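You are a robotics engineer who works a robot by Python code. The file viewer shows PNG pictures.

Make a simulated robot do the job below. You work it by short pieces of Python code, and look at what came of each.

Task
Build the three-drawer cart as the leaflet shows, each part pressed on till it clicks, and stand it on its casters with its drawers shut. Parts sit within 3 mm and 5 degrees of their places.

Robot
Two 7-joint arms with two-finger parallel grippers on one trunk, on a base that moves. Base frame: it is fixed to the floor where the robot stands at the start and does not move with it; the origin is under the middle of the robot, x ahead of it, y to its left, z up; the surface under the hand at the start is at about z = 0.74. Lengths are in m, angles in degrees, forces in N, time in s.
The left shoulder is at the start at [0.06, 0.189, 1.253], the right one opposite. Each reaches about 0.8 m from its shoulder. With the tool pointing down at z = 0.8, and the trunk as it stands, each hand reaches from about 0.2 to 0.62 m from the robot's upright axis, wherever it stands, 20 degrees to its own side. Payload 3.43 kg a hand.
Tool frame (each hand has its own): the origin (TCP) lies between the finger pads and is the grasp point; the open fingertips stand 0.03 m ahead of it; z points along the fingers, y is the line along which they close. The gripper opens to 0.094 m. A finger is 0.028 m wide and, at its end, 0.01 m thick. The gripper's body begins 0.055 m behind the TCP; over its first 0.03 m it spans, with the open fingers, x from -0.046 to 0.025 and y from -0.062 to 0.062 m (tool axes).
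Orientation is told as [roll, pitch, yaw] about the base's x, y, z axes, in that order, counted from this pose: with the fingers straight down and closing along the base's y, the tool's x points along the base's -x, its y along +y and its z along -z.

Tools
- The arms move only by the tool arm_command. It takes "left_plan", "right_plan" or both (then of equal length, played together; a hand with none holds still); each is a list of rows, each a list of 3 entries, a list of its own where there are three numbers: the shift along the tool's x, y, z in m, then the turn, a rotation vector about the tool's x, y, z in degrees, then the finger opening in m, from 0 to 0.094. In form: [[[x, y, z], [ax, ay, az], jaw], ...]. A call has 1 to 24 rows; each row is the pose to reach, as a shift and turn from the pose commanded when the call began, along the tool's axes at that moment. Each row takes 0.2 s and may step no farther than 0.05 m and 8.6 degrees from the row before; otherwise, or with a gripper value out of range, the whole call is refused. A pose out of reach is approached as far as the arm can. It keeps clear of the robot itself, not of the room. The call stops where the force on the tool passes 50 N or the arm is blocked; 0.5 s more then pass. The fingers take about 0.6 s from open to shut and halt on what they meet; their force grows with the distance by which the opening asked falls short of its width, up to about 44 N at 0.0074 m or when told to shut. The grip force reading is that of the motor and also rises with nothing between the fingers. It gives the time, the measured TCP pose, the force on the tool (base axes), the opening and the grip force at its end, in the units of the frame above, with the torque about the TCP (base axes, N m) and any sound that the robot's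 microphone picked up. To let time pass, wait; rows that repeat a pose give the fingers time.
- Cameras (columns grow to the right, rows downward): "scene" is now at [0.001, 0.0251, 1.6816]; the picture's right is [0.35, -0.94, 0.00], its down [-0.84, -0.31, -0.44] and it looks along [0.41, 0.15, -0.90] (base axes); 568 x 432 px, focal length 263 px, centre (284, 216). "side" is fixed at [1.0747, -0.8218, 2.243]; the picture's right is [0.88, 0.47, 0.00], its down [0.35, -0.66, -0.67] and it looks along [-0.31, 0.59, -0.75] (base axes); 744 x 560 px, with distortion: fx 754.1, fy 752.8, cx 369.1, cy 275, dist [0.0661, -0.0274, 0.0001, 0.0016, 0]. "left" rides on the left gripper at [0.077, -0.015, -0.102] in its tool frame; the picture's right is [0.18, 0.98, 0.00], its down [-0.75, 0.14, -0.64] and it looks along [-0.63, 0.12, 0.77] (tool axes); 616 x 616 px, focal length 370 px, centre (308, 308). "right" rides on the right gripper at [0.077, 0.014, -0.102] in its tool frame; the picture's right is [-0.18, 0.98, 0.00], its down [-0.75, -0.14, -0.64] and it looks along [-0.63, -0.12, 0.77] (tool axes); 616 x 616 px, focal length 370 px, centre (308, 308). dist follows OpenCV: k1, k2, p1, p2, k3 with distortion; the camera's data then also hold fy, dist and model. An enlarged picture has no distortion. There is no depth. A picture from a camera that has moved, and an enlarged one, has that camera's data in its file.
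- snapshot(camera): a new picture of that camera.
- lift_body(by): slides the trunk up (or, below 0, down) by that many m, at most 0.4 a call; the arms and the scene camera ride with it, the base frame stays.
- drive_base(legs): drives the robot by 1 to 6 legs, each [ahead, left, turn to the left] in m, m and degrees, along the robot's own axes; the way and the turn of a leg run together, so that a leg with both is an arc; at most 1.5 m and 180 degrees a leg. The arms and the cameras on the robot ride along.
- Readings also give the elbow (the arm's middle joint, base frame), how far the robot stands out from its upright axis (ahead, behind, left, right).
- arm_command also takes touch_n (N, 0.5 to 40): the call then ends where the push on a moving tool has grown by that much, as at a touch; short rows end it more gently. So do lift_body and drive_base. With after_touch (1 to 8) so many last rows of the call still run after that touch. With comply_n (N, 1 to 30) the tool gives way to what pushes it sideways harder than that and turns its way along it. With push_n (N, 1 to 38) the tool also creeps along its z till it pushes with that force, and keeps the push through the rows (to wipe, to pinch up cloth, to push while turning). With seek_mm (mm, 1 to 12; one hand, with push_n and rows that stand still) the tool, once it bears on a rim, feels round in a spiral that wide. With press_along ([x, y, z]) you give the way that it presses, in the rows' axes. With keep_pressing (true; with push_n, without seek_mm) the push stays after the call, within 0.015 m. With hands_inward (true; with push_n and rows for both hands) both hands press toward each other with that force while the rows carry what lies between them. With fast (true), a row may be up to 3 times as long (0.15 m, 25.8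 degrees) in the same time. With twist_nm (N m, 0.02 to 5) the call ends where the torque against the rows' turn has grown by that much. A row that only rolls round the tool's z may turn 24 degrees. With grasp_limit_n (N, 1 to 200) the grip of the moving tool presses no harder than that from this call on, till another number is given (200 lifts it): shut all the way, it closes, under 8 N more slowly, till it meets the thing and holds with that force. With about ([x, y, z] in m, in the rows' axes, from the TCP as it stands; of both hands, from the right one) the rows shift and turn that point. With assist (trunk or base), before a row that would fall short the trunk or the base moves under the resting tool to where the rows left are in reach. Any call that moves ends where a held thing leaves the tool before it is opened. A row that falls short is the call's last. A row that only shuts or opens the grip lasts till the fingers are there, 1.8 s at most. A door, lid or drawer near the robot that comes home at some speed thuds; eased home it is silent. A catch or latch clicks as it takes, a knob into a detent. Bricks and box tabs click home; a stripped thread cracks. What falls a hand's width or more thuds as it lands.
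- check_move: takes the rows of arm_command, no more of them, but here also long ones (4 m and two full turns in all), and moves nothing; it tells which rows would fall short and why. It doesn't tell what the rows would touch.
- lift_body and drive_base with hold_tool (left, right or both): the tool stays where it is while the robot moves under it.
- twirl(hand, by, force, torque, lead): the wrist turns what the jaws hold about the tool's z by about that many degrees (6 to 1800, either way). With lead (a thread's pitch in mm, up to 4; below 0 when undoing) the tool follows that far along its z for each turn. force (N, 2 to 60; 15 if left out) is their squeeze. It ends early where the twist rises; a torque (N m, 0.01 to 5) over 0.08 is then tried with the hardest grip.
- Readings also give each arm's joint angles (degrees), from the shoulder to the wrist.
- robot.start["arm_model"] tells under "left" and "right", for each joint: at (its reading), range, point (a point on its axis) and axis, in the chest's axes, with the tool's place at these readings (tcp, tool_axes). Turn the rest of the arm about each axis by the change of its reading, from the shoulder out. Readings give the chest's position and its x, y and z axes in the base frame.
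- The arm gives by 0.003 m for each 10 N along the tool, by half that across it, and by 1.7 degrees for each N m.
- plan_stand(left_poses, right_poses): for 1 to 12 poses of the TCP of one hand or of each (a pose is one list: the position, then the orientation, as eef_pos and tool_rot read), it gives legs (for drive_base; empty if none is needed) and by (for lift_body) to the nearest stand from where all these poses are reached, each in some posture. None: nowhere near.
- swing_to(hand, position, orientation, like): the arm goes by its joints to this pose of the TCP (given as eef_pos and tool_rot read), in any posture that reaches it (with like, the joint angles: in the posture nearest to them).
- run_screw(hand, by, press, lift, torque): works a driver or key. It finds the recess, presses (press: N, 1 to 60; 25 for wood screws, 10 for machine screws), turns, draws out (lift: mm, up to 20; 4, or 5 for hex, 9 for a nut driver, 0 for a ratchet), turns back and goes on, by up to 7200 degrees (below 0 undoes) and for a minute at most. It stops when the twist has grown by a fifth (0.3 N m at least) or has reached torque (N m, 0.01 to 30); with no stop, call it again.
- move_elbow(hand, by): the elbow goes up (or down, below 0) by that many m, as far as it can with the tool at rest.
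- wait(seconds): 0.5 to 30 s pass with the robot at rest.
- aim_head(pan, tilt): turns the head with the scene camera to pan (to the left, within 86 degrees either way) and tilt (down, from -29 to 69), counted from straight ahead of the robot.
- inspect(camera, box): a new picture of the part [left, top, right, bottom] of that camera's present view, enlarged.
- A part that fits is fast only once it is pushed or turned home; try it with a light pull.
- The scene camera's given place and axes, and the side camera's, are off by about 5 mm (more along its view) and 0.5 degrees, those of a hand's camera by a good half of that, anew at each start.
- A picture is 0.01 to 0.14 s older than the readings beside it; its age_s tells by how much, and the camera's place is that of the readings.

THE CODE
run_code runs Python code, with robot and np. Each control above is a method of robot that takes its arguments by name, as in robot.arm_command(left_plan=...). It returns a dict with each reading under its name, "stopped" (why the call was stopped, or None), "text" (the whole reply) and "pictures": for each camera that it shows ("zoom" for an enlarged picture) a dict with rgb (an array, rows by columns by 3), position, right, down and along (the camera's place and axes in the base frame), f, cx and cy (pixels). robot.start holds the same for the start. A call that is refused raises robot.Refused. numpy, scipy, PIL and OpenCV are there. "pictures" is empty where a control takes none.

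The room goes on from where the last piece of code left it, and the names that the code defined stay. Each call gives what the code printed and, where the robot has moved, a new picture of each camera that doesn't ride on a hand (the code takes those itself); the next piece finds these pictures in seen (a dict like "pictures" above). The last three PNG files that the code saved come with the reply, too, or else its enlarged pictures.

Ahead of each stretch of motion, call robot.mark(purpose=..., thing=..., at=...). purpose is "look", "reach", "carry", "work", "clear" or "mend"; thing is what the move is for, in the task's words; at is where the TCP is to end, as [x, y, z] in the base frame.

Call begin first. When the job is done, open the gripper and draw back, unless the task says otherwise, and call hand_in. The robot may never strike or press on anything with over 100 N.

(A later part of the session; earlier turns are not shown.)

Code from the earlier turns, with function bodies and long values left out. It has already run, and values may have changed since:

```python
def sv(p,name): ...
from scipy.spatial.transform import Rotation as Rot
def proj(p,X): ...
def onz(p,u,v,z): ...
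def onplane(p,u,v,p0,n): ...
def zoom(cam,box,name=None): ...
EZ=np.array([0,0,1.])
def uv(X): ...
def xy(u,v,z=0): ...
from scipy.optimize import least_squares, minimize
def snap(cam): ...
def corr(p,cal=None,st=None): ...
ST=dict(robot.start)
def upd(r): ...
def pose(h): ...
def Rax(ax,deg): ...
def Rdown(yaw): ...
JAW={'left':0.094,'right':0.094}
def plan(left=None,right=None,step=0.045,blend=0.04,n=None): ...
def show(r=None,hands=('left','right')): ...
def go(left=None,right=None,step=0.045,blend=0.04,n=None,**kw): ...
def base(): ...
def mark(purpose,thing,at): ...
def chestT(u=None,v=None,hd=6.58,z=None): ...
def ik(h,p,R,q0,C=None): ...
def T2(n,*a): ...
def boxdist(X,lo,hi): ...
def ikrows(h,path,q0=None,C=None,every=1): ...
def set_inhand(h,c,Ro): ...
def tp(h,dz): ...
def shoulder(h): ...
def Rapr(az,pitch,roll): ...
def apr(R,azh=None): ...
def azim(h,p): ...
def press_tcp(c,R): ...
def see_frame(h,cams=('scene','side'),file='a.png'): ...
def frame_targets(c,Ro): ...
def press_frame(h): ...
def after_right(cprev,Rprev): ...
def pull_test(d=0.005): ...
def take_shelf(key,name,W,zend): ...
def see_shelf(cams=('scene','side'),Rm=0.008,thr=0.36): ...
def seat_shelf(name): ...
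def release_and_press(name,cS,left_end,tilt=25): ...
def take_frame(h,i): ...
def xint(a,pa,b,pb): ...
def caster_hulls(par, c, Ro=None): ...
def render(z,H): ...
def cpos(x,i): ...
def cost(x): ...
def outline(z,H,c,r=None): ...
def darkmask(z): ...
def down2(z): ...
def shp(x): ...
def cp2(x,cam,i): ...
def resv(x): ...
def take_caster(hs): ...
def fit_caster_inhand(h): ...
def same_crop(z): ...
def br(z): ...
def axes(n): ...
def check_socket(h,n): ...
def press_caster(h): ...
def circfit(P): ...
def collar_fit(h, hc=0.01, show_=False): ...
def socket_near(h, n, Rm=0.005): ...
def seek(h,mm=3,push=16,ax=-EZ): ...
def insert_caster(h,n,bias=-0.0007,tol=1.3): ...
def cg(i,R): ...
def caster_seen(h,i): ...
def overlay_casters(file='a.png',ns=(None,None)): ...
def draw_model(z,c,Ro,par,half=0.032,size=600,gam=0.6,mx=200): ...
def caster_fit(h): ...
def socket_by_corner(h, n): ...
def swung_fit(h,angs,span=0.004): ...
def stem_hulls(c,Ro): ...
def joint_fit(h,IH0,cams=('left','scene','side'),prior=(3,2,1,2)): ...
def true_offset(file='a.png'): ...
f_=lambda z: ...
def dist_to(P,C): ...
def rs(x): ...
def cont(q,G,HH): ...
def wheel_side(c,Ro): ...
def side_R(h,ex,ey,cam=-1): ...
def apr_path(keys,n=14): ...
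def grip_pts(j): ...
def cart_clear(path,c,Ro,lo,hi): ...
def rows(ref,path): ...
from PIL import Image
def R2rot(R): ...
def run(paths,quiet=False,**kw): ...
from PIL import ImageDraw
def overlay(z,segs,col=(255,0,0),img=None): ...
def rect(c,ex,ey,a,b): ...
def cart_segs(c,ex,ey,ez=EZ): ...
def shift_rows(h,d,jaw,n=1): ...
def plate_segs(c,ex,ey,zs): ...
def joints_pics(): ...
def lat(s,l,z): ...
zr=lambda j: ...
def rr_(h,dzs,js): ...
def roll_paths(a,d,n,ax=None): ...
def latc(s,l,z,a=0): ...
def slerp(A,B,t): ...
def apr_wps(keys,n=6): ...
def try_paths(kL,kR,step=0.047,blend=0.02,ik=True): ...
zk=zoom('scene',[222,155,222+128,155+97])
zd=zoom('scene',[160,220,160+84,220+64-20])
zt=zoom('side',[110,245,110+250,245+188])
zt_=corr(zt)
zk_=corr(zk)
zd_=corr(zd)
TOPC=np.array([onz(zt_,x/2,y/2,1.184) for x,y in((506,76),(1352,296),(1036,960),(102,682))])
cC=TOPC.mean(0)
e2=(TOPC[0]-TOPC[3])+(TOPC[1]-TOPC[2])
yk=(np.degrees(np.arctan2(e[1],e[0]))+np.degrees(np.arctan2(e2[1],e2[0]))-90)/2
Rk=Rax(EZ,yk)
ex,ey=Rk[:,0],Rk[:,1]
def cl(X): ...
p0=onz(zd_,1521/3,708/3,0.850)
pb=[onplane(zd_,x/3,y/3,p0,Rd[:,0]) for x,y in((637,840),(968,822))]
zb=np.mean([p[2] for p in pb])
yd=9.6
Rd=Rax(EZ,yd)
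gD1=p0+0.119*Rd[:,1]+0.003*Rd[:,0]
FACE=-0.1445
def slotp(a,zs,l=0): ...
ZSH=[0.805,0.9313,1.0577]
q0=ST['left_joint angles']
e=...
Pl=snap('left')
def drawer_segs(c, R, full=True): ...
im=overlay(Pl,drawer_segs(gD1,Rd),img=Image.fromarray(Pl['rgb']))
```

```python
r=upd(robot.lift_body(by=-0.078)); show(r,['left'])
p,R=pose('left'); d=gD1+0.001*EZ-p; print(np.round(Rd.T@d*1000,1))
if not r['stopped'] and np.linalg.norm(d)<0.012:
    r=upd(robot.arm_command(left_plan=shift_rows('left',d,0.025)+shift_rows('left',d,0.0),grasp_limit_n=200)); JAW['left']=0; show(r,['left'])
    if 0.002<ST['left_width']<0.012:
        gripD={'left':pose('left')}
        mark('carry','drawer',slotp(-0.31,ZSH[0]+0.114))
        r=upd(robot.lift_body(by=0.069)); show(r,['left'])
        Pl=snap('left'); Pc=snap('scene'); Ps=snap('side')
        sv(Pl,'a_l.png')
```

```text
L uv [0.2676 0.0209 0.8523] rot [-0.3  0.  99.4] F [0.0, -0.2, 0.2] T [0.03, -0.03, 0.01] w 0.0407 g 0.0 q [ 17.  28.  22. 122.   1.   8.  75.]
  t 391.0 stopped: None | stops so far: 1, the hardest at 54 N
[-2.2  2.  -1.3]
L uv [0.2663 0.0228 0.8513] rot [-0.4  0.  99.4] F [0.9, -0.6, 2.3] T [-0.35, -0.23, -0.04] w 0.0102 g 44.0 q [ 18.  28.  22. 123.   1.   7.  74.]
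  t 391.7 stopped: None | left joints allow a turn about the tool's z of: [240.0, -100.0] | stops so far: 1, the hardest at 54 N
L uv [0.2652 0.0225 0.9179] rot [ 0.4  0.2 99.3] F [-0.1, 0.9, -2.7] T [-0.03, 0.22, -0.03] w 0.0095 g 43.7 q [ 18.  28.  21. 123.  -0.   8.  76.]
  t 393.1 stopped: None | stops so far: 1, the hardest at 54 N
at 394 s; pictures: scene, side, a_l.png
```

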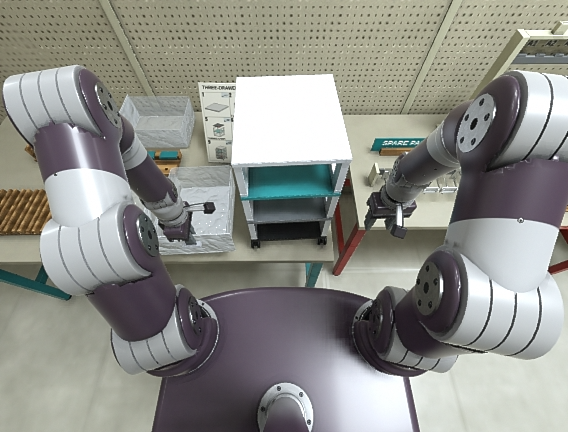

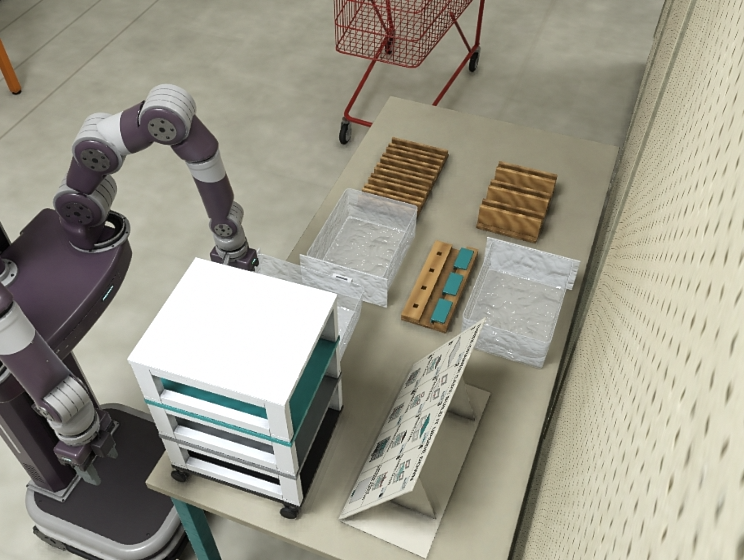

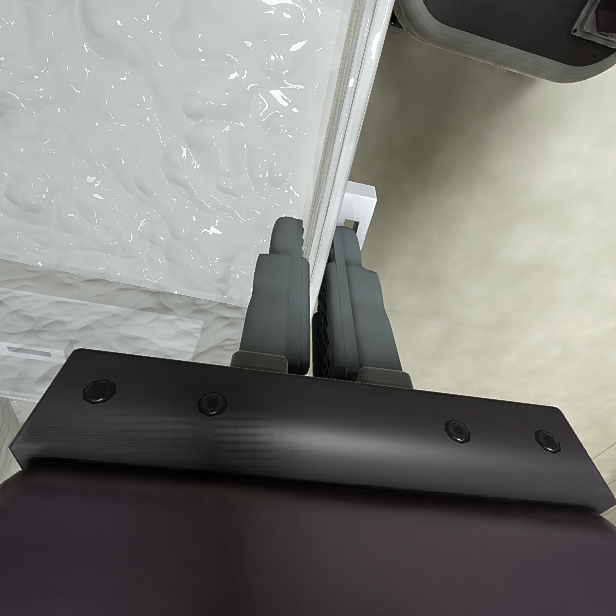

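```python
mark('carry','drawer',slotp(-0.315,ZSH[0]+0.114))
r=upd(robot.drive_base(legs=[[-0.25,0,0]])); show(r); print(uv(base()[0]),base()[1],ST['chest position'])
pa=slotp(-0.318,ZSH[0]+0.115); print(uv(pa))
p,R=pose('left')
wl=[(p-0.035*ex-0.05*ey,Rdown(yk+90),0.0),(pa,Rdown(yk+90),0.0)]
PP=plan(wl,None,step=0.04,blend=0.03)
def drawer_clear(path):
    out=[]
    for p,R,j in path:
        X=np.array([p+R@np.array([l,-a,z]) for a in np.linspace(0,.287,8) for l in(-.118,-.06,0,.06,.118) for z in(0,.11)])
        out.append(round(boxdist((X-cC)@Rk,[-.1445,-.125,.74],[.1445,.125,1.184]),3))
    return np.array(out)
print(np.round(R,2)); print(drawer_clear(PP['left'])); ikrows('left',PP['left'],every=2)
r=robot.check_move(left_plan=rows(pose('left'),PP['left'])); print(r['text'])
```

```text
L uv [0.0256 0.0227 0.9174] rot [ 0.6  0.1 99.2] F [0.1, 0.7, -1.7] T [-0.05, 0.29, -0.02] w 0.0095 g 44.0 q [ 18.  28.  21. 123.  -0.   8.  76.]
R uv [ 0.0291 -0.5014  0.9908] rot [-0.2 -0.2  8.8] F [0.9, 0.0, -0.2] T [-0.02, 0.04, -0.01] w 0.045 g 0.1 q [ 12.   3.  38. 114.   0.  25. -15.]
  t 396.0 stopped: None | stops so far: 1, the hardest at 54 N
[-0.3178 -0.2484  0.    ] 6.3 [-0.2782, -0.285, 1.1704]
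[-0.0112 -0.2834  0.92  ]
[[ 0.16 -0.99 -0.01]
 [-0.99 -0.16 -0.  ]
 [ 0.    0.01 -1.  ]]
[0.05  0.021 0.016 0.019 0.021 0.024 0.026 0.029 0.03  0.031]
0 [ 16.  27.  22. 124.   1.   7.  76.] 0.0
2 [  3.  22.  28. 129.   8.   1.  82.] 0.0
4 [-15.  28.  19. 133.  17.   0.  92.] 0.0
6 [-31.  30.  16. 128.  -0.   5. 124.] 0.0
8 [-41.  34.  13. 121.  -0.  11. 134.] 0.0
9 [-42.  35.  13. 120.  -0.  12. 136.] 0.0
every row is in reach
at 398 s; pictures: scene, side
```

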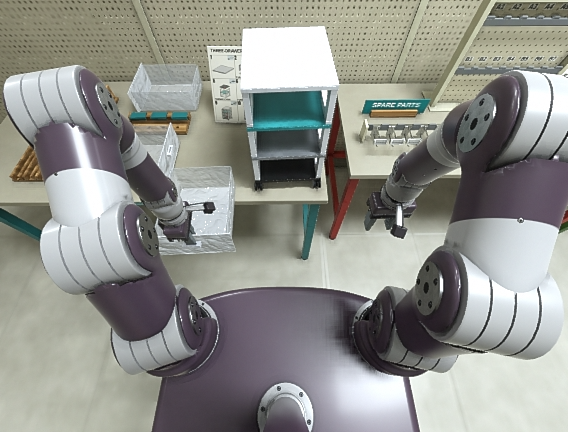

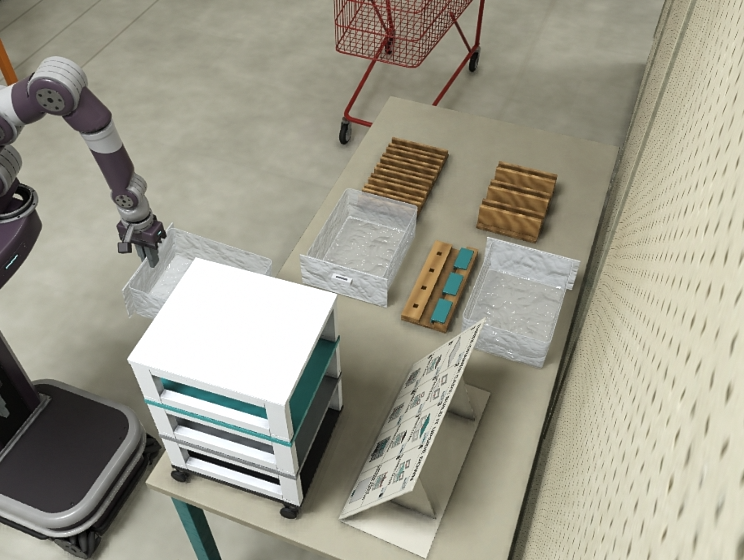

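```python
RI=Rdown(yk+90)
pa=slotp(-0.312,ZSH[0]+0.115)
wl=[(slotp(-0.322,0.97,0.26),RI,0.0),(slotp(-0.322,1.0,0.17),RI,0.0),(slotp(-0.32,0.975,0.07),RI,0.0),(pa,RI,0.0)]
PP=plan(wl,None,step=0.033,blend=0.03)
print(drawer_clear(PP['left'])); ikrows('left',PP['left'],every=2)
r=robot.check_move(left_plan=rows(pose('left'),PP['left'])); print(r['text'])
if r['text'].startswith('every row'):
    r=run(PP)
    Pc=snap('scene'); Ps=snap('side'); Pr=snap('right'); Pl=snap('left')
    Image.fromarray(np.hstack([Pl['rgb'],Pr['rgb']])).save('a_hands.png')
```

```text
[0.055 0.041 0.034 0.033 0.035 0.035 0.035 0.034 0.034 0.032 0.03  0.028 0.026 0.025]
0 [ 17.  27.  22. 124.   1.   8.  75.] 0.0
2 [ 13.  16.  21. 135.   1.   8.  80.] 0.0
4 [  0.  10.  19. 139.   0.  11.  92.] 0.0
6 [-14.  10.  17. 138.   0.  15. 107.] 0.0
8 [-27.  15.  17. 133.  -0.  15. 120.] 0.0
10 [-36.  23.  17. 125.  -0.  14. 129.] 0.0
12 [-41.  31.  18. 117.  -0.  14. 134.] 0.0
13 [-41.  32.  18. 116.  -0.  14. 135.] 0.0
every row is in reach
L uv [-0.0066 -0.2833  0.9201] rot [ 0.3 -0.2 99.2] F [0.4, 0.2, -0.4] T [-0.04, 0.28, -0.02] w 0.0084 g 43.7 q [-42.  30.  22. 113.   0.  16. 134.]
  t 404.0 stopped: None | left joints allow a turn about the tool's z of: [300.0, -30.0] | stops so far: 1, the hardest at 54 N
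at 404 s; pictures: scene, side, a_hands.png
```

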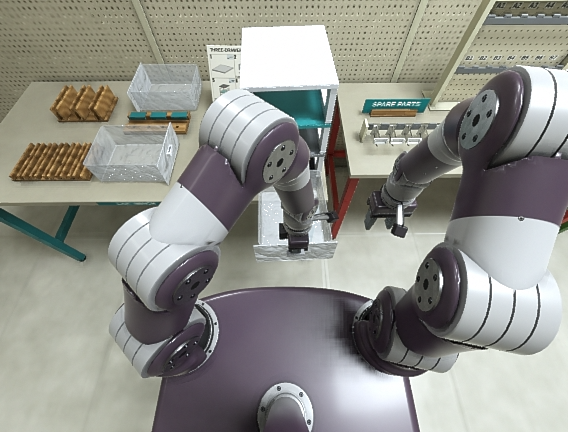

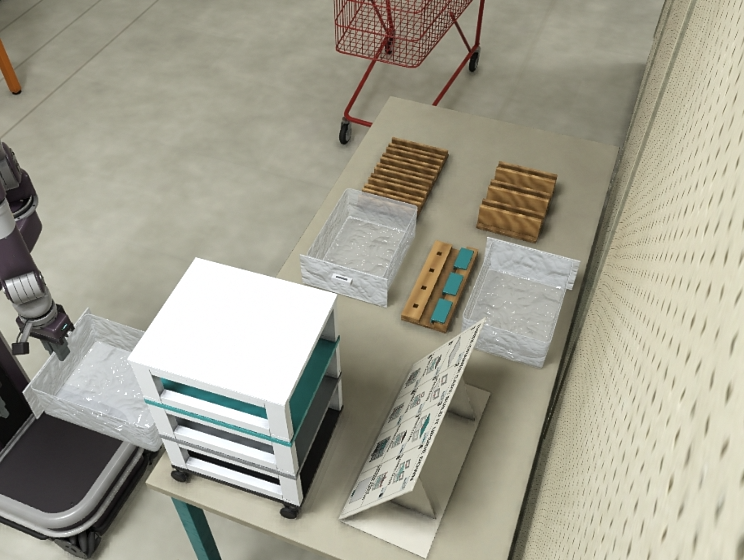

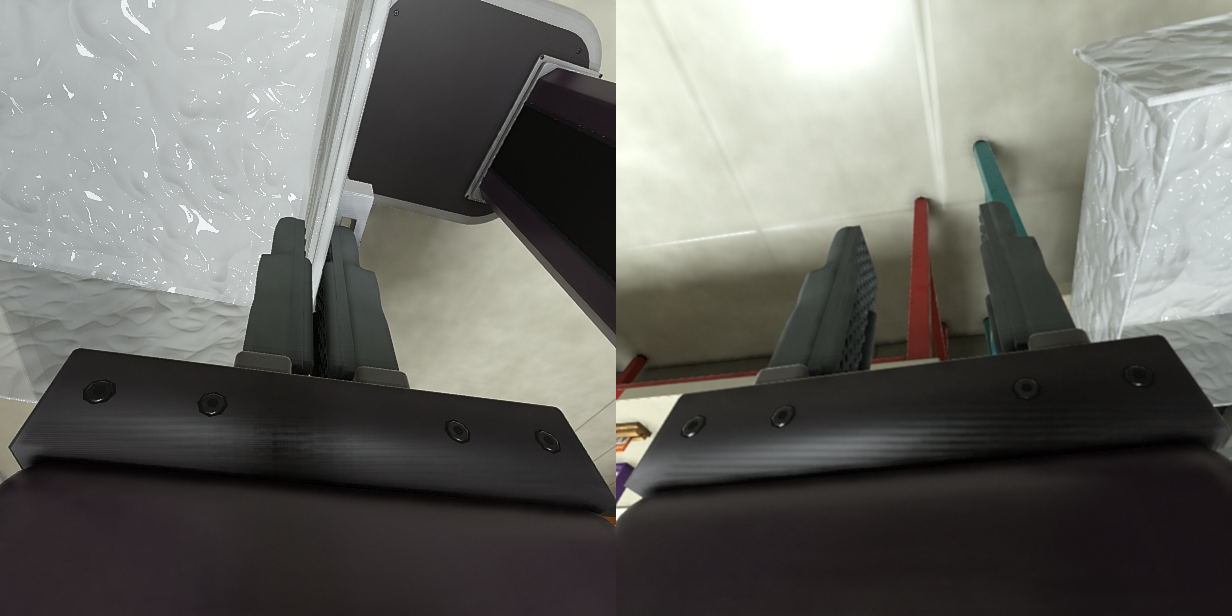

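```python
def drawer_model(c,R,hb=0.005,hw=0.1045):
    P=lambda a,l,z:c+R@np.array([a,l,z])
    S=[(P(-.003,-.118,0),P(-.003,.118,0)),(P(-.003,-.118,0),P(-.003,-.118,-.11)),(P(-.003,.118,0),P(-.003,.118,-.11)),(P(-.003,-.118,-.11),P(-.003,.118,-.11))]
    for s in(-1,1): S+=[(P(0.012,s*hw,-hb),P(.27,s*hw,-hb))]
    S+=[(P(.012,-hw,-.11),P(.27,-hw,-.11))]
    S+=[(P(.283,-.092,-hb),P(.283,.092,-hb))]
    return S
def cart_front():
    S=[]
    for s in(-1,1):
        S+=[(slotp(0.0015,0.805,s*0.1067),slotp(0.0015,1.17,s*0.1067)),(slotp(0.0015,0.805,s*0.1247),slotp(0.0015,1.17,s*0.1247))]
    for z in ZSH+[1.184]: S.append((slotp(0,z,-.125),slotp(0,z,.125)))
    return S
p,R=pose('left'); RD=R@Rdown(90).T; cD=p.copy(); cD[2]-=0.001
zA=zoom('side',[10,295,10+210,295+165]); zA['cam']='side'
zB=zoom('scene',[235,145,235+150,145+120]); zB['cam']='scene'
zC=zoom('right',[400,0,616,420]); zC['cam']='right'
for nm,z in(('a1',zA),('a2',zB),('a3',zC)):
    k=2 if nm!='a2' else 3
    im=Image.fromarray(z['rgb']).resize((z['rgb'].shape[1]*k,z['rgb'].shape[0]*k),Image.LANCZOS); d=ImageDraw.Draw(im); zc=corr(z)
    for S,col in((drawer_model(cD,RD),(255,0,0)),(cart_front(),(0,0,255))):
        for a,b in S:
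            A,B=proj(zc,[a,b])*k; d.line([tuple(A),tuple(B)],fill=col,width=1)
    im.save(nm+'.png'); print(im.size)
```

```text
(1488, 1128)
(1704, 1296)
(1232, 1232)
at 404 s; pictures: a1.png, a2.png, a3.png
```

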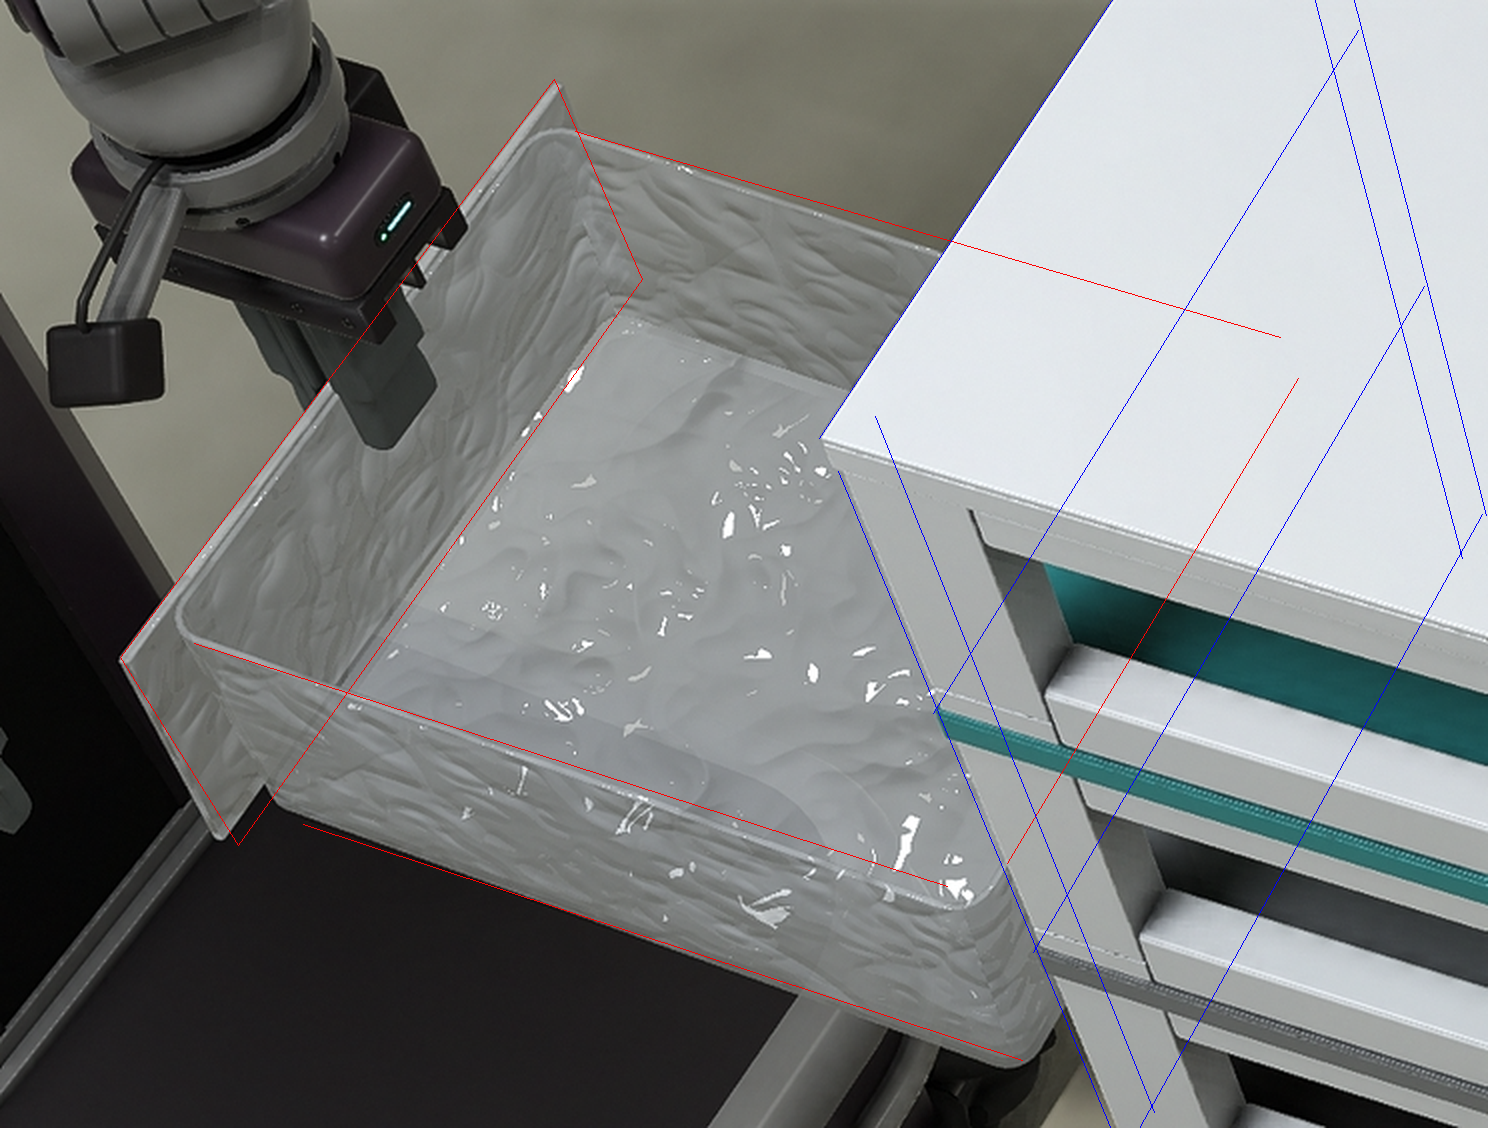

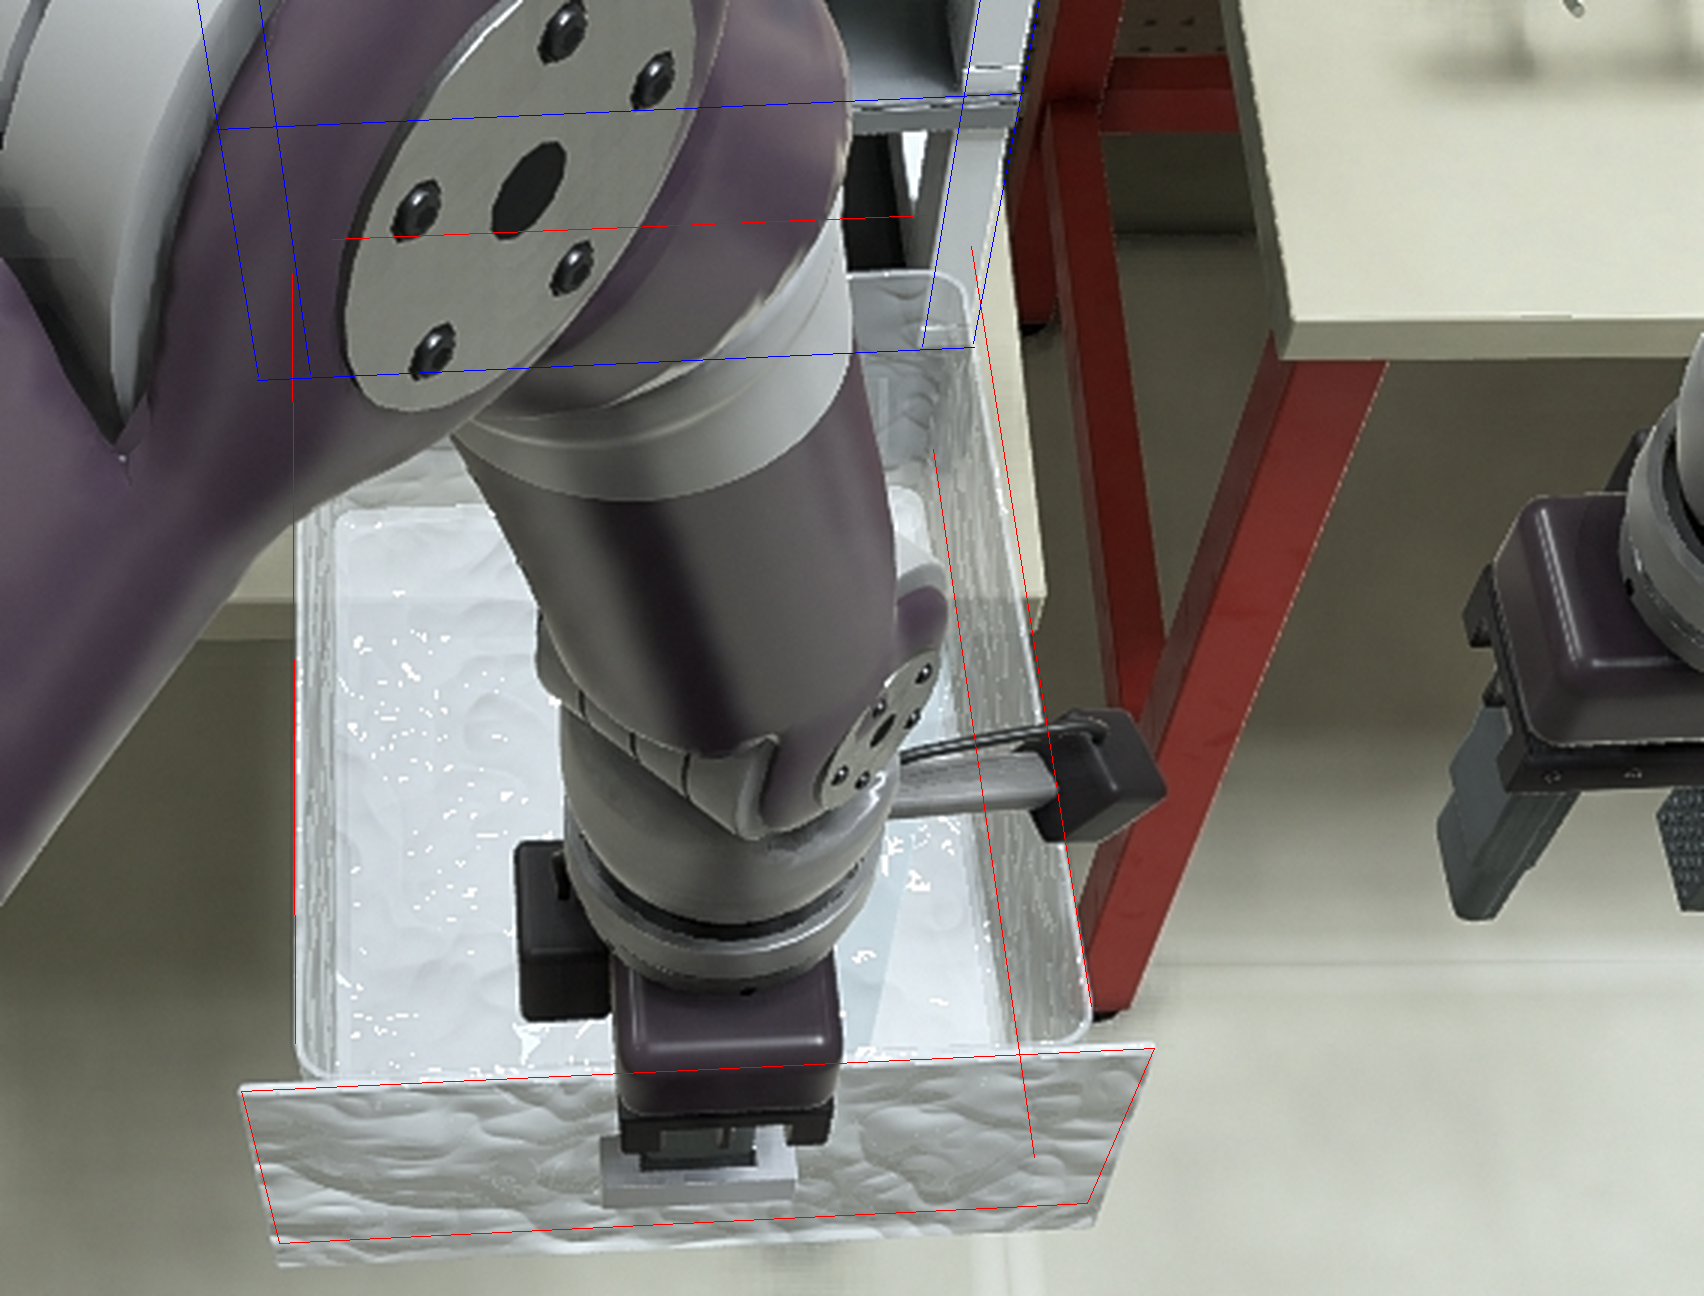

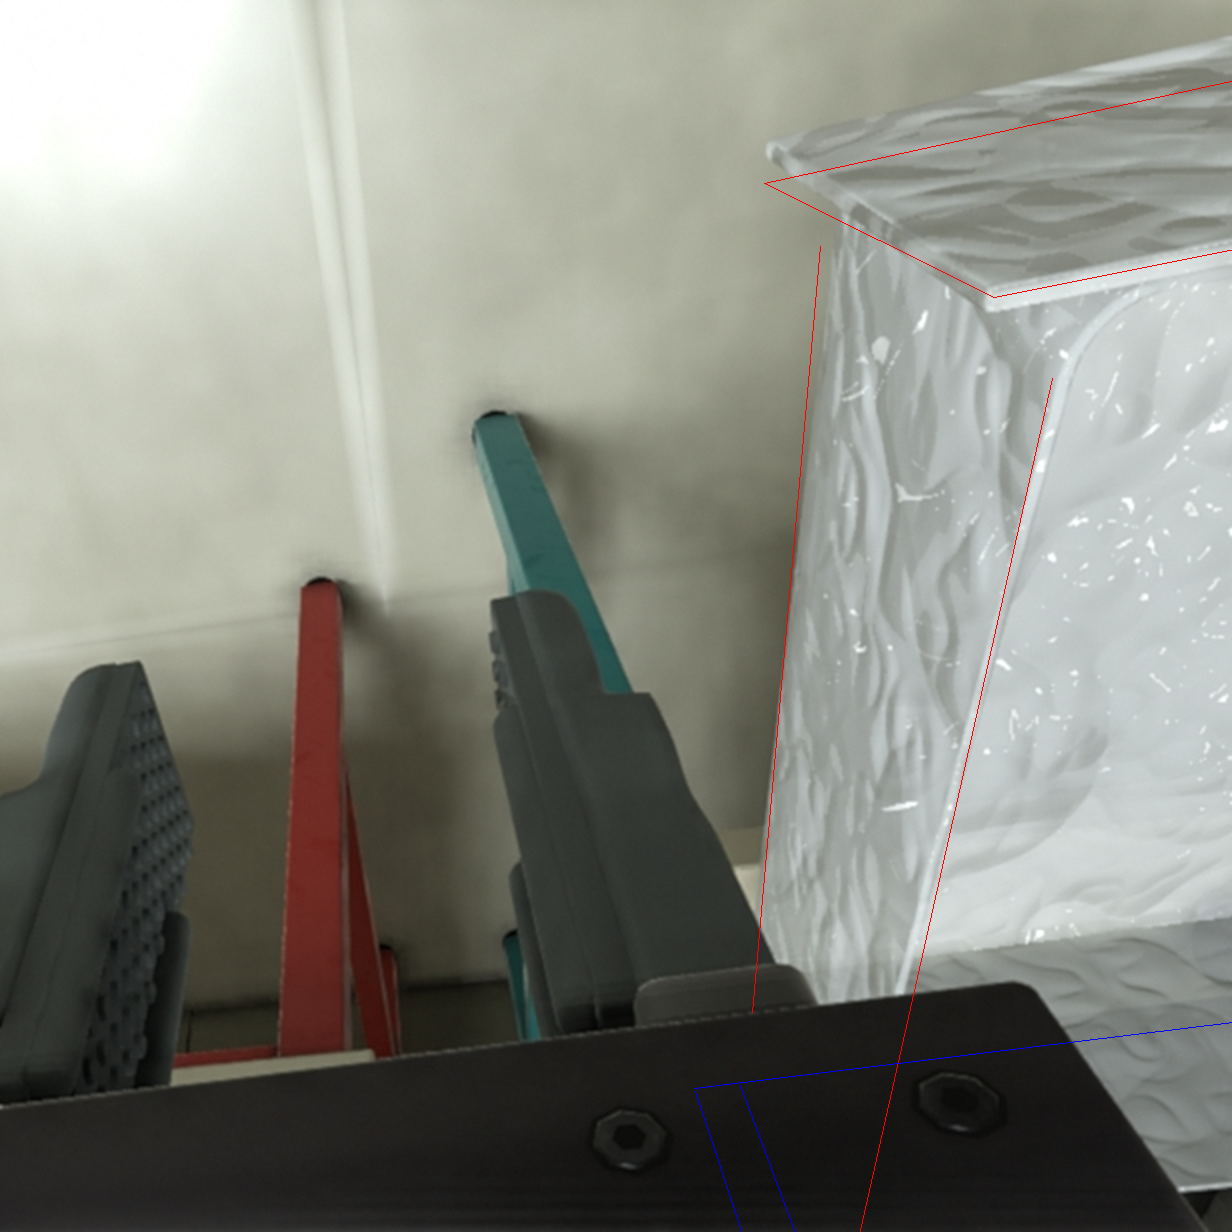

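```python
def fit_drawer(obs,c0,R0_,free=()):
    # obs: (zoom,scale,name,(x,y)); names are corner points or edges
    par0=dict(hw=DP['hw'],hb=DP['hb'],L=DP['L'])
    def model(x):
        c=c0+R0_@x[:3]; R=R0_@Rot.from_rotvec(x[3:6]).as_matrix(); q=dict(par0)
        for i,k in enumerate(free): q[k]=par0[k]+x[6+i]
        P=lambda a,l,z:c+R@np.array([a,l,z]); hw,hb,L=q['hw'],q['hb'],q['L']
        M={'TR':[P(-.003,-.118,0)],'TL':[P(-.003,.118,0)],'BR':[P(-.003,-.118,-.11)],'BL':[P(-.003,.118,-.11)],
           'wR':[P(0,-hw,-hb),P(L,-hw,-hb)],'wL':[P(0,hw,-hb),P(L,hw,-hb)],'rear':[P(L,-hw,-hb),P(L,hw,-hb)]}
        return c,R,q,M
    cams={id(o[0]):corr(o[0]) for o in obs}
    def res(x):
        c,R,q,M=model(x); out=[]
        for z,k,nm,px in obs:
            zc=cams[id(z)]; A=proj(zc,M[nm]); u=np.array(px)/k; s=np.linalg.norm(M[nm][0]-zc['position'])/zc['f']*1000
            if len(A)==1: out+=list((A[0]-u)*s)
            else: d=(A[1]-A[0])/np.linalg.norm(A[1]-A[0]); out.append(float(d[0]*(u-A[0])[1]-d[1]*(u-A[0])[0])*s)
        return np.array(out)
    s=least_squares(res,np.zeros(6+len(free)),loss='soft_l1',f_scale=0.7,x_scale=1e-3); c,R,q,M=model(s.x)
    e=np.degrees(Rot.from_matrix(Rk.T@R).as_rotvec())
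    print('res',np.round(s.fun,1)); print('front',cl(c),'roll,pitch(+=rear down),yaw',np.round(e,2),{k:round(v,4) for k,v in q.items()})
    print('rear bottom',cl(c+R@np.array([q['L'],0,-.11])))
    return c,R,q
DP=dict(hw=.1045,hb=.005,L=.283)
obs=[(zA,2,'TR',(119,659)),(zA,2,'TL',(556,84)),(zA,2,'BR',(218,840)),(zA,2,'wR',(600,790)),(zA,2,'wR',(900,897)),(zA,2,'wL',(700,171)),(zA,2,'wL',(930,247)),
 (zB,3,'TL',(240,1090)),(zB,3,'TR',(1155,1049)),(zB,3,'BL',(277,1267)),(zB,3,'BR',(1094,1226)),(zB,3,'wR',(1090,1000)),(zB,3,'wR',(1030,630)),(zB,3,'wR',(972,310)),(zB,3,'wL',(295,1040)),(zB,3,'wL',(295,540)),(zB,3,'rear',(880,269)),
 (zC,2,'TR',(988,298)),(zC,2,'BR',(768,147)),(zC,2,'wR',(1056,378)),(zC,2,'wR',(900,985))]
cD,RD,q_=fit_drawer(obs,cD,RD,free=('hw','hb','L'))
def show_fit(zs,cD,RD,q):
    for nm,z,k in zs:
        im=Image.fromarray(z['rgb']).resize((z['rgb'].shape[1]*k,z['rgb'].shape[0]*k),Image.LANCZOS); d=ImageDraw.Draw(im); zc=corr(z)
        S=drawer_model(cD,RD,q['hb'],q['hw'])[:-1]+[(cD+RD@np.array([q['L'],-.092,-q['hb']]),cD+RD@np.array([q['L'],.092,-q['hb']]))]
        for S,col in((S,(255,0,0)),(cart_front(),(0,0,255))):
            for a,b in S:
                for t in np.arange(0,1,.05):
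                    A,B=proj(zc,[a+(b-a)*t,a+(b-a)*(t+.025)])*k; d.line([tuple(A),tuple(B)],fill=col,width=1)
        im.save(nm+'.png')
show_fit([('a1',zA,2),('a2',zB,3)],cD,RD,q_)
```

```text
res [ 0.6 -0.1 -0.1 -0.8  0.3  0.1  0.6  0.4  0.1 -0.2  0.5  0.2 -0.1 -0.2  0.9 -0.3 -0.8  0.2 -0.8  0.3 -0.3  0.1 -0.5  0.   0.7  0.1 -0.8 -0.6 -0.2 -1.2]
front [-0.4576 -0.0003  0.9184] roll,pitch(+=rear down),yaw [ 0.19  4.11 -0.27] {'hw': np.float64(0.1047), 'hb': np.float64(0.002), 'L': np.float64(0.2764)}
rear bottom [-0.1898 -0.0011  0.7888]
at 404 s; pictures: a1.png, a2.png
```

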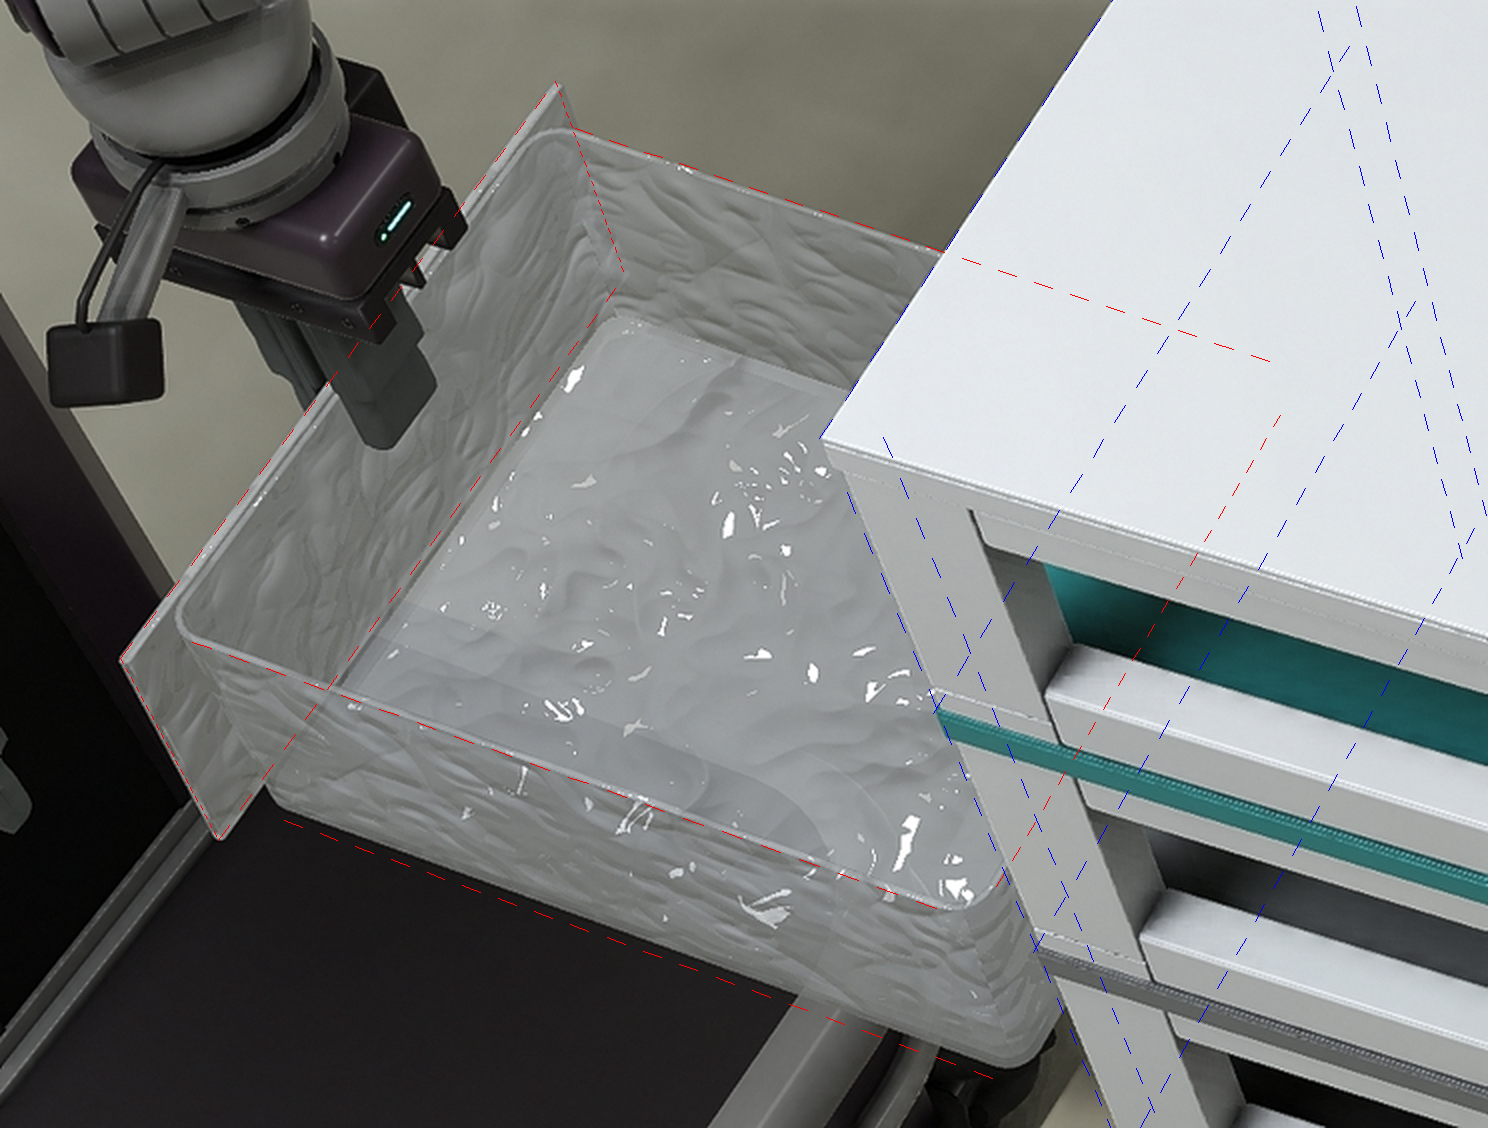

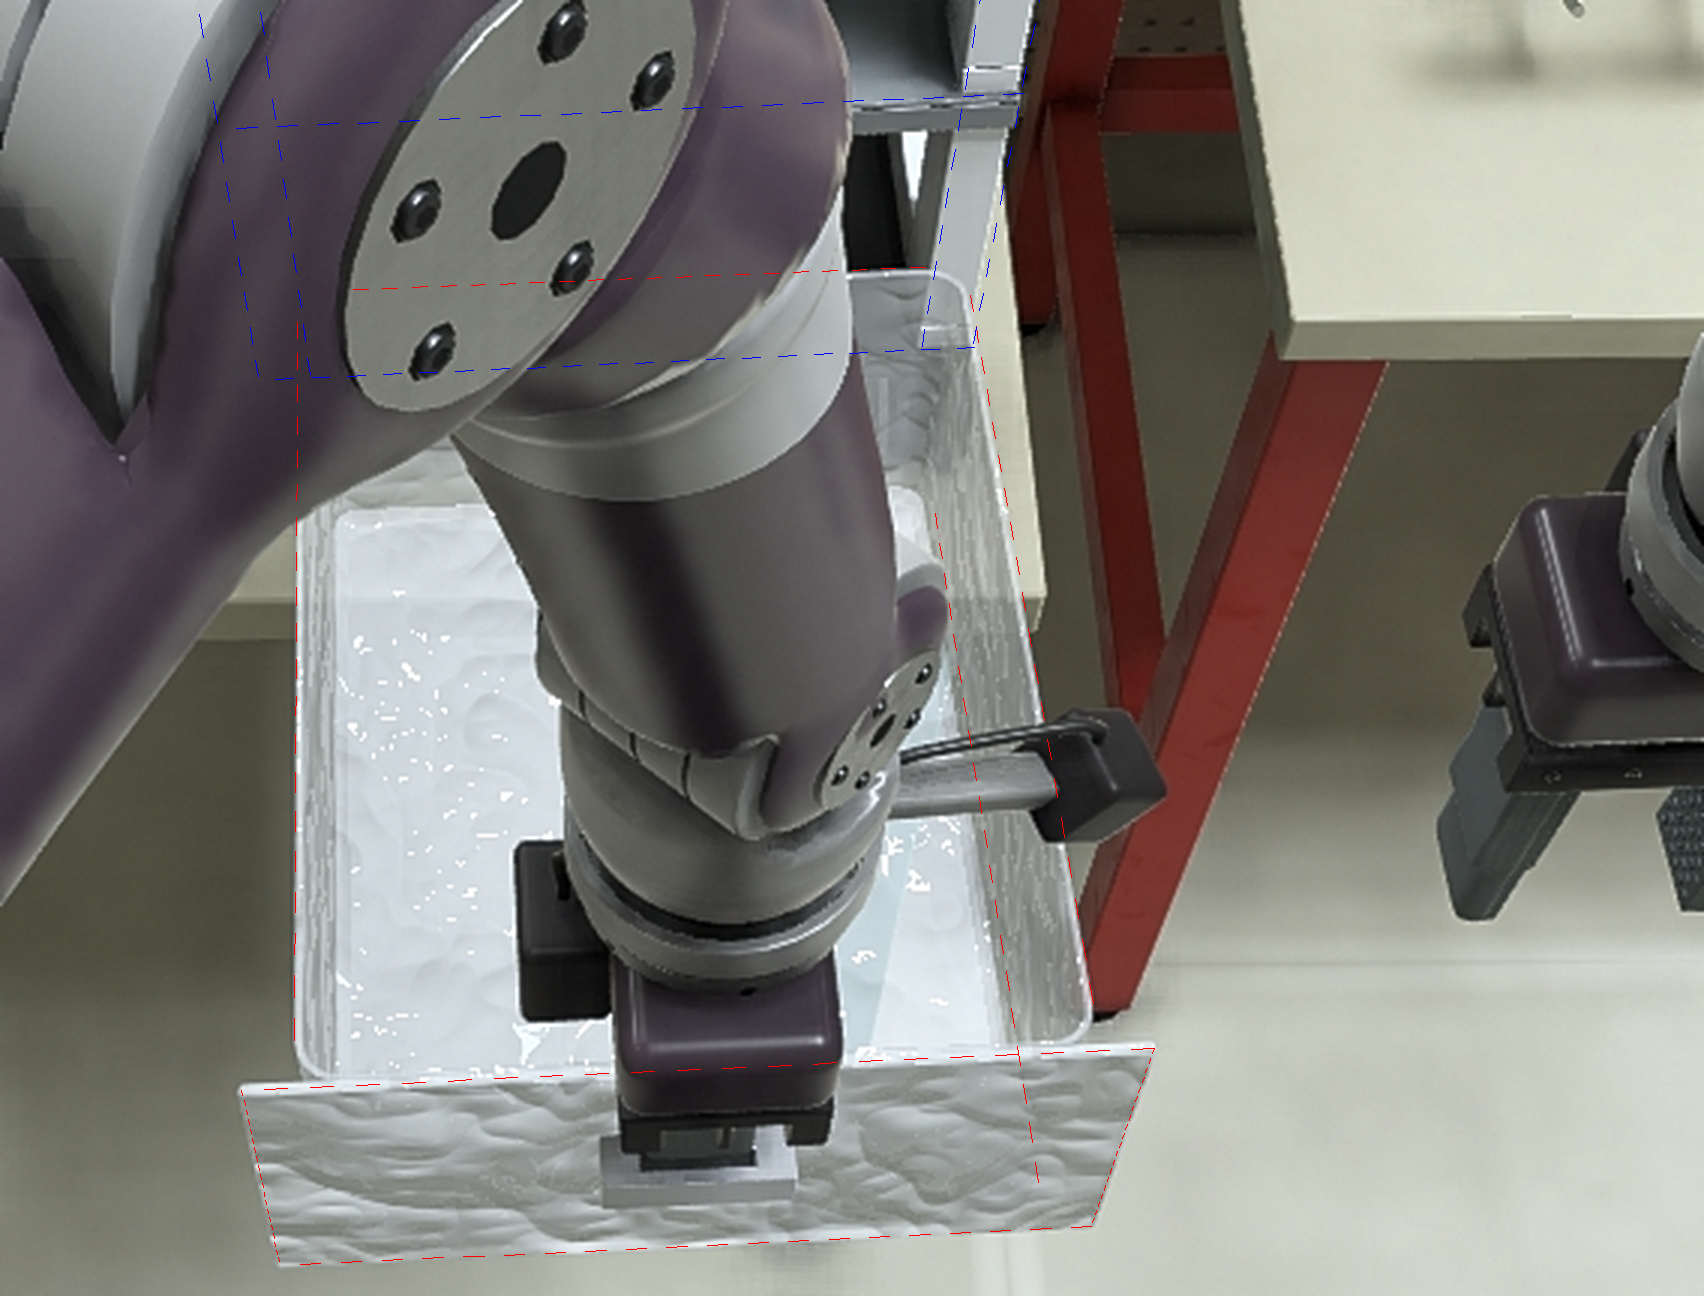

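```python
DP.update(hw=.1047,hb=.002,L=.2764); ZSH=[0.8045,0.9308,1.0571]
IHD={}
def set_ihd(h,c,R_):
    p,R=pose(h); IHD[h]=(R.T@(c-p),R.T@R_)
def hand_for(h,c,R_):
    d,Q=IHD[h]; R=R_@Q.T; return c-R@d,R
set_ihd('left',cD,RD)
tL=hand_for('left',slotp(-DP['L']-0.006,ZSH[0]+0.11+0.0022),Rk)
RS=Rapr(yk+30,55,0); pS=slotp(0.05,1.2127,-0.075)
pR,RR=pose('right'); aR=apr(RR,azim('right',pR))
kR=[(pR,aR,0.045),(xy(0.12,-0.47,1.15),(yk+5,32,0),0.06),(slotp(-0.03,1.255,-0.11),(yk+24,52,0),0.08),(pS+0.012*EZ,(yk+30,55,0),0.08)]
PP=plan([(tL[0],tL[1],0.0)],apr_wps(kR),step=0.042,blend=0.03)
print(len(PP['right']),np.array(cart_clear(PP['right'],cC,Rk,[-.145,-.125,.74],[.145,.125,1.184]))); ikrows('right',PP['right'],every=2)
r=robot.check_move(**{h+'_plan':rows(pose(h),PP[h]) for h in PP}); print(r['text'])
if r['text'].startswith('every row'):
    mark('reach','cart',pS); r=run(PP)
    if not r.get('bad'):
        r=upd(robot.arm_command(right_plan=shift_rows('right',-0.018*EZ,0.08,9),touch_n=5)); show(r,['right'])
```

```text
14 [0.243 0.231 0.218 0.205 0.181 0.154 0.122 0.092 0.061 0.044 0.036 0.024 0.015 0.012]
0 [ 11.   2.  34. 116.  -0.  24. -14.] 0.0
2 [  8.  -6.  30. 117.   5.  23. -18.] 0.0
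4 [  8. -13.  29. 114.  19.  22. -32.] 0.0
6 [  5. -10.  29. 104.  30.  23. -43.] 0.0
8 [  2.  -3.  29.  90.  40.  26. -54.] 0.0
10 [  0.   8.  27.  75.  48.  30. -63.] 0.0
12 [ -2.  22.  24.  62.  52.  32. -66.] 0.0
13 [ -2.  24.  24.  60.  52.  33. -66.] 0.0
every row is in reach
L uv [ 0.0225 -0.2815  0.9198] rot [-4.   0.  99.5] F [0.2, 0.0, 0.1] T [-0.08, 0.23, 0.0] w 0.0084 g 43.8 q [-40.  27.  30. 106. -11.  15. 144.]
R uv [ 0.3594 -0.3399  1.2248] rot [  0.  -54.7  39.3] F [0.4, 0.4, 1.0] T [0.0, 0.0, -0.02] w 0.0804 g 0.0 q [ -2.  25.  20.  64.  54.  31. -69.]
  t 407.3 stopped: None | left joints allow a turn about the tool's z of: [320.0, -30.0] | right joints allow a turn about the tool's z of: [240.0, -110.0] | stops so far: 1, the hardest at 54 N
R uv [ 0.3597 -0.3404  1.2107] rot [  0.  -55.1  39.2] F [-0.6, -0.1, 1.1] T [-0.02, -0.05, -0.02] w 0.0804 g 0.1 q [ -2.  25.  23.  64.  58.  30. -73.]
  t 409.7 stopped: stopped in row 9 (right hand): the force on the tool changed by as much as was asked; the commanded pose now lies on the row's line, as far along as the tool got | right joints allow a turn about the tool's z of: [250.0, -110.0] | stops so far: 1, the hardest at 54 N | stopped in row 9 (right hand): the force on the tool changed by as much as was asked; the commanded pose now lies on the row's line, as far along as the tool got
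at 410 s; pictures: scene, side
```

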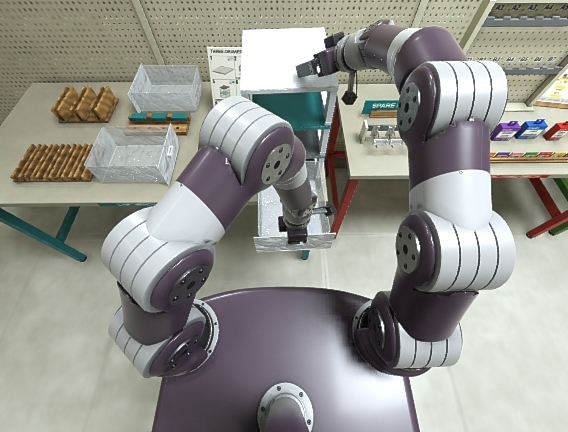

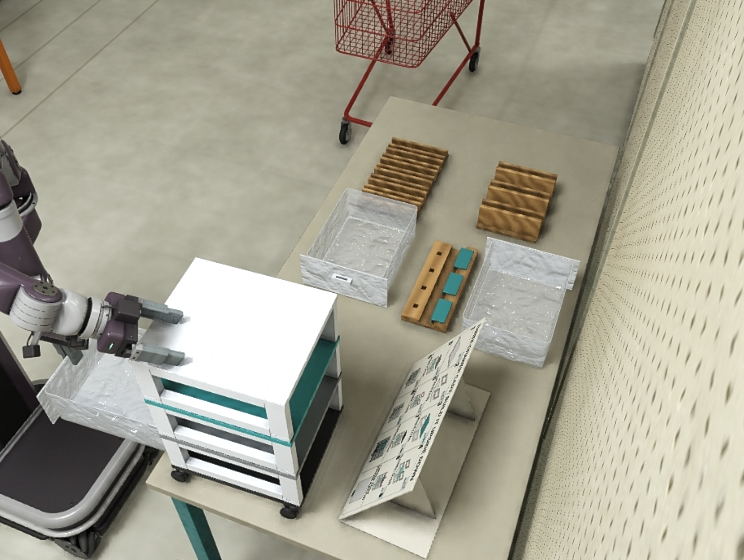

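```python
mark('work','cart',pose('right')[0])
r=upd(robot.arm_command(right_plan=shift_rows('right',-0.0028*EZ,0.08,2))); show(r)
p,R=pose('left'); cD=p+R@IHD['left'][0]; RD=R@IHD['left'][1]; print(cl(cD),np.round(np.degrees(Rot.from_matrix(Rk.T@RD).as_rotvec()),2))
zA=zoom('side',[25,345,25+170,345+128]); zA['cam']='side'
zB=zoom('scene',[235,150,235+140,150+106]); zB['cam']='scene'
show_fit([('a1',zA,2),('a2',zB,3)],cD,RD,DP)
```

```text
L uv [ 0.0218 -0.2815  0.9191] rot [-3.5  0.  99.6] F [0.3, 0.6, -0.1] T [-0.04, 0.25, 0.0] w 0.0084 g 43.4 q [-40.  28.  29. 105.  -9.  15. 142.]
R uv [ 0.3599 -0.3401  1.2105] rot [  0.  -55.2  39.7] F [0.8, -0.6, 5.9] T [0.06, -0.06, -0.02] w 0.0804 g 0.0 q [ -1.  25.  23.  64.  59.  31. -74.]
  t 410.4 stopped: None | right joints allow a turn about the tool's z of: [250.0, -110.0] | stops so far: 1, the hardest at 54 N
[-0.429   0.0002  0.9174] [-0.02  0.31  0.13]
at 410 s; pictures: scene, side, a1.png, a2.png
```

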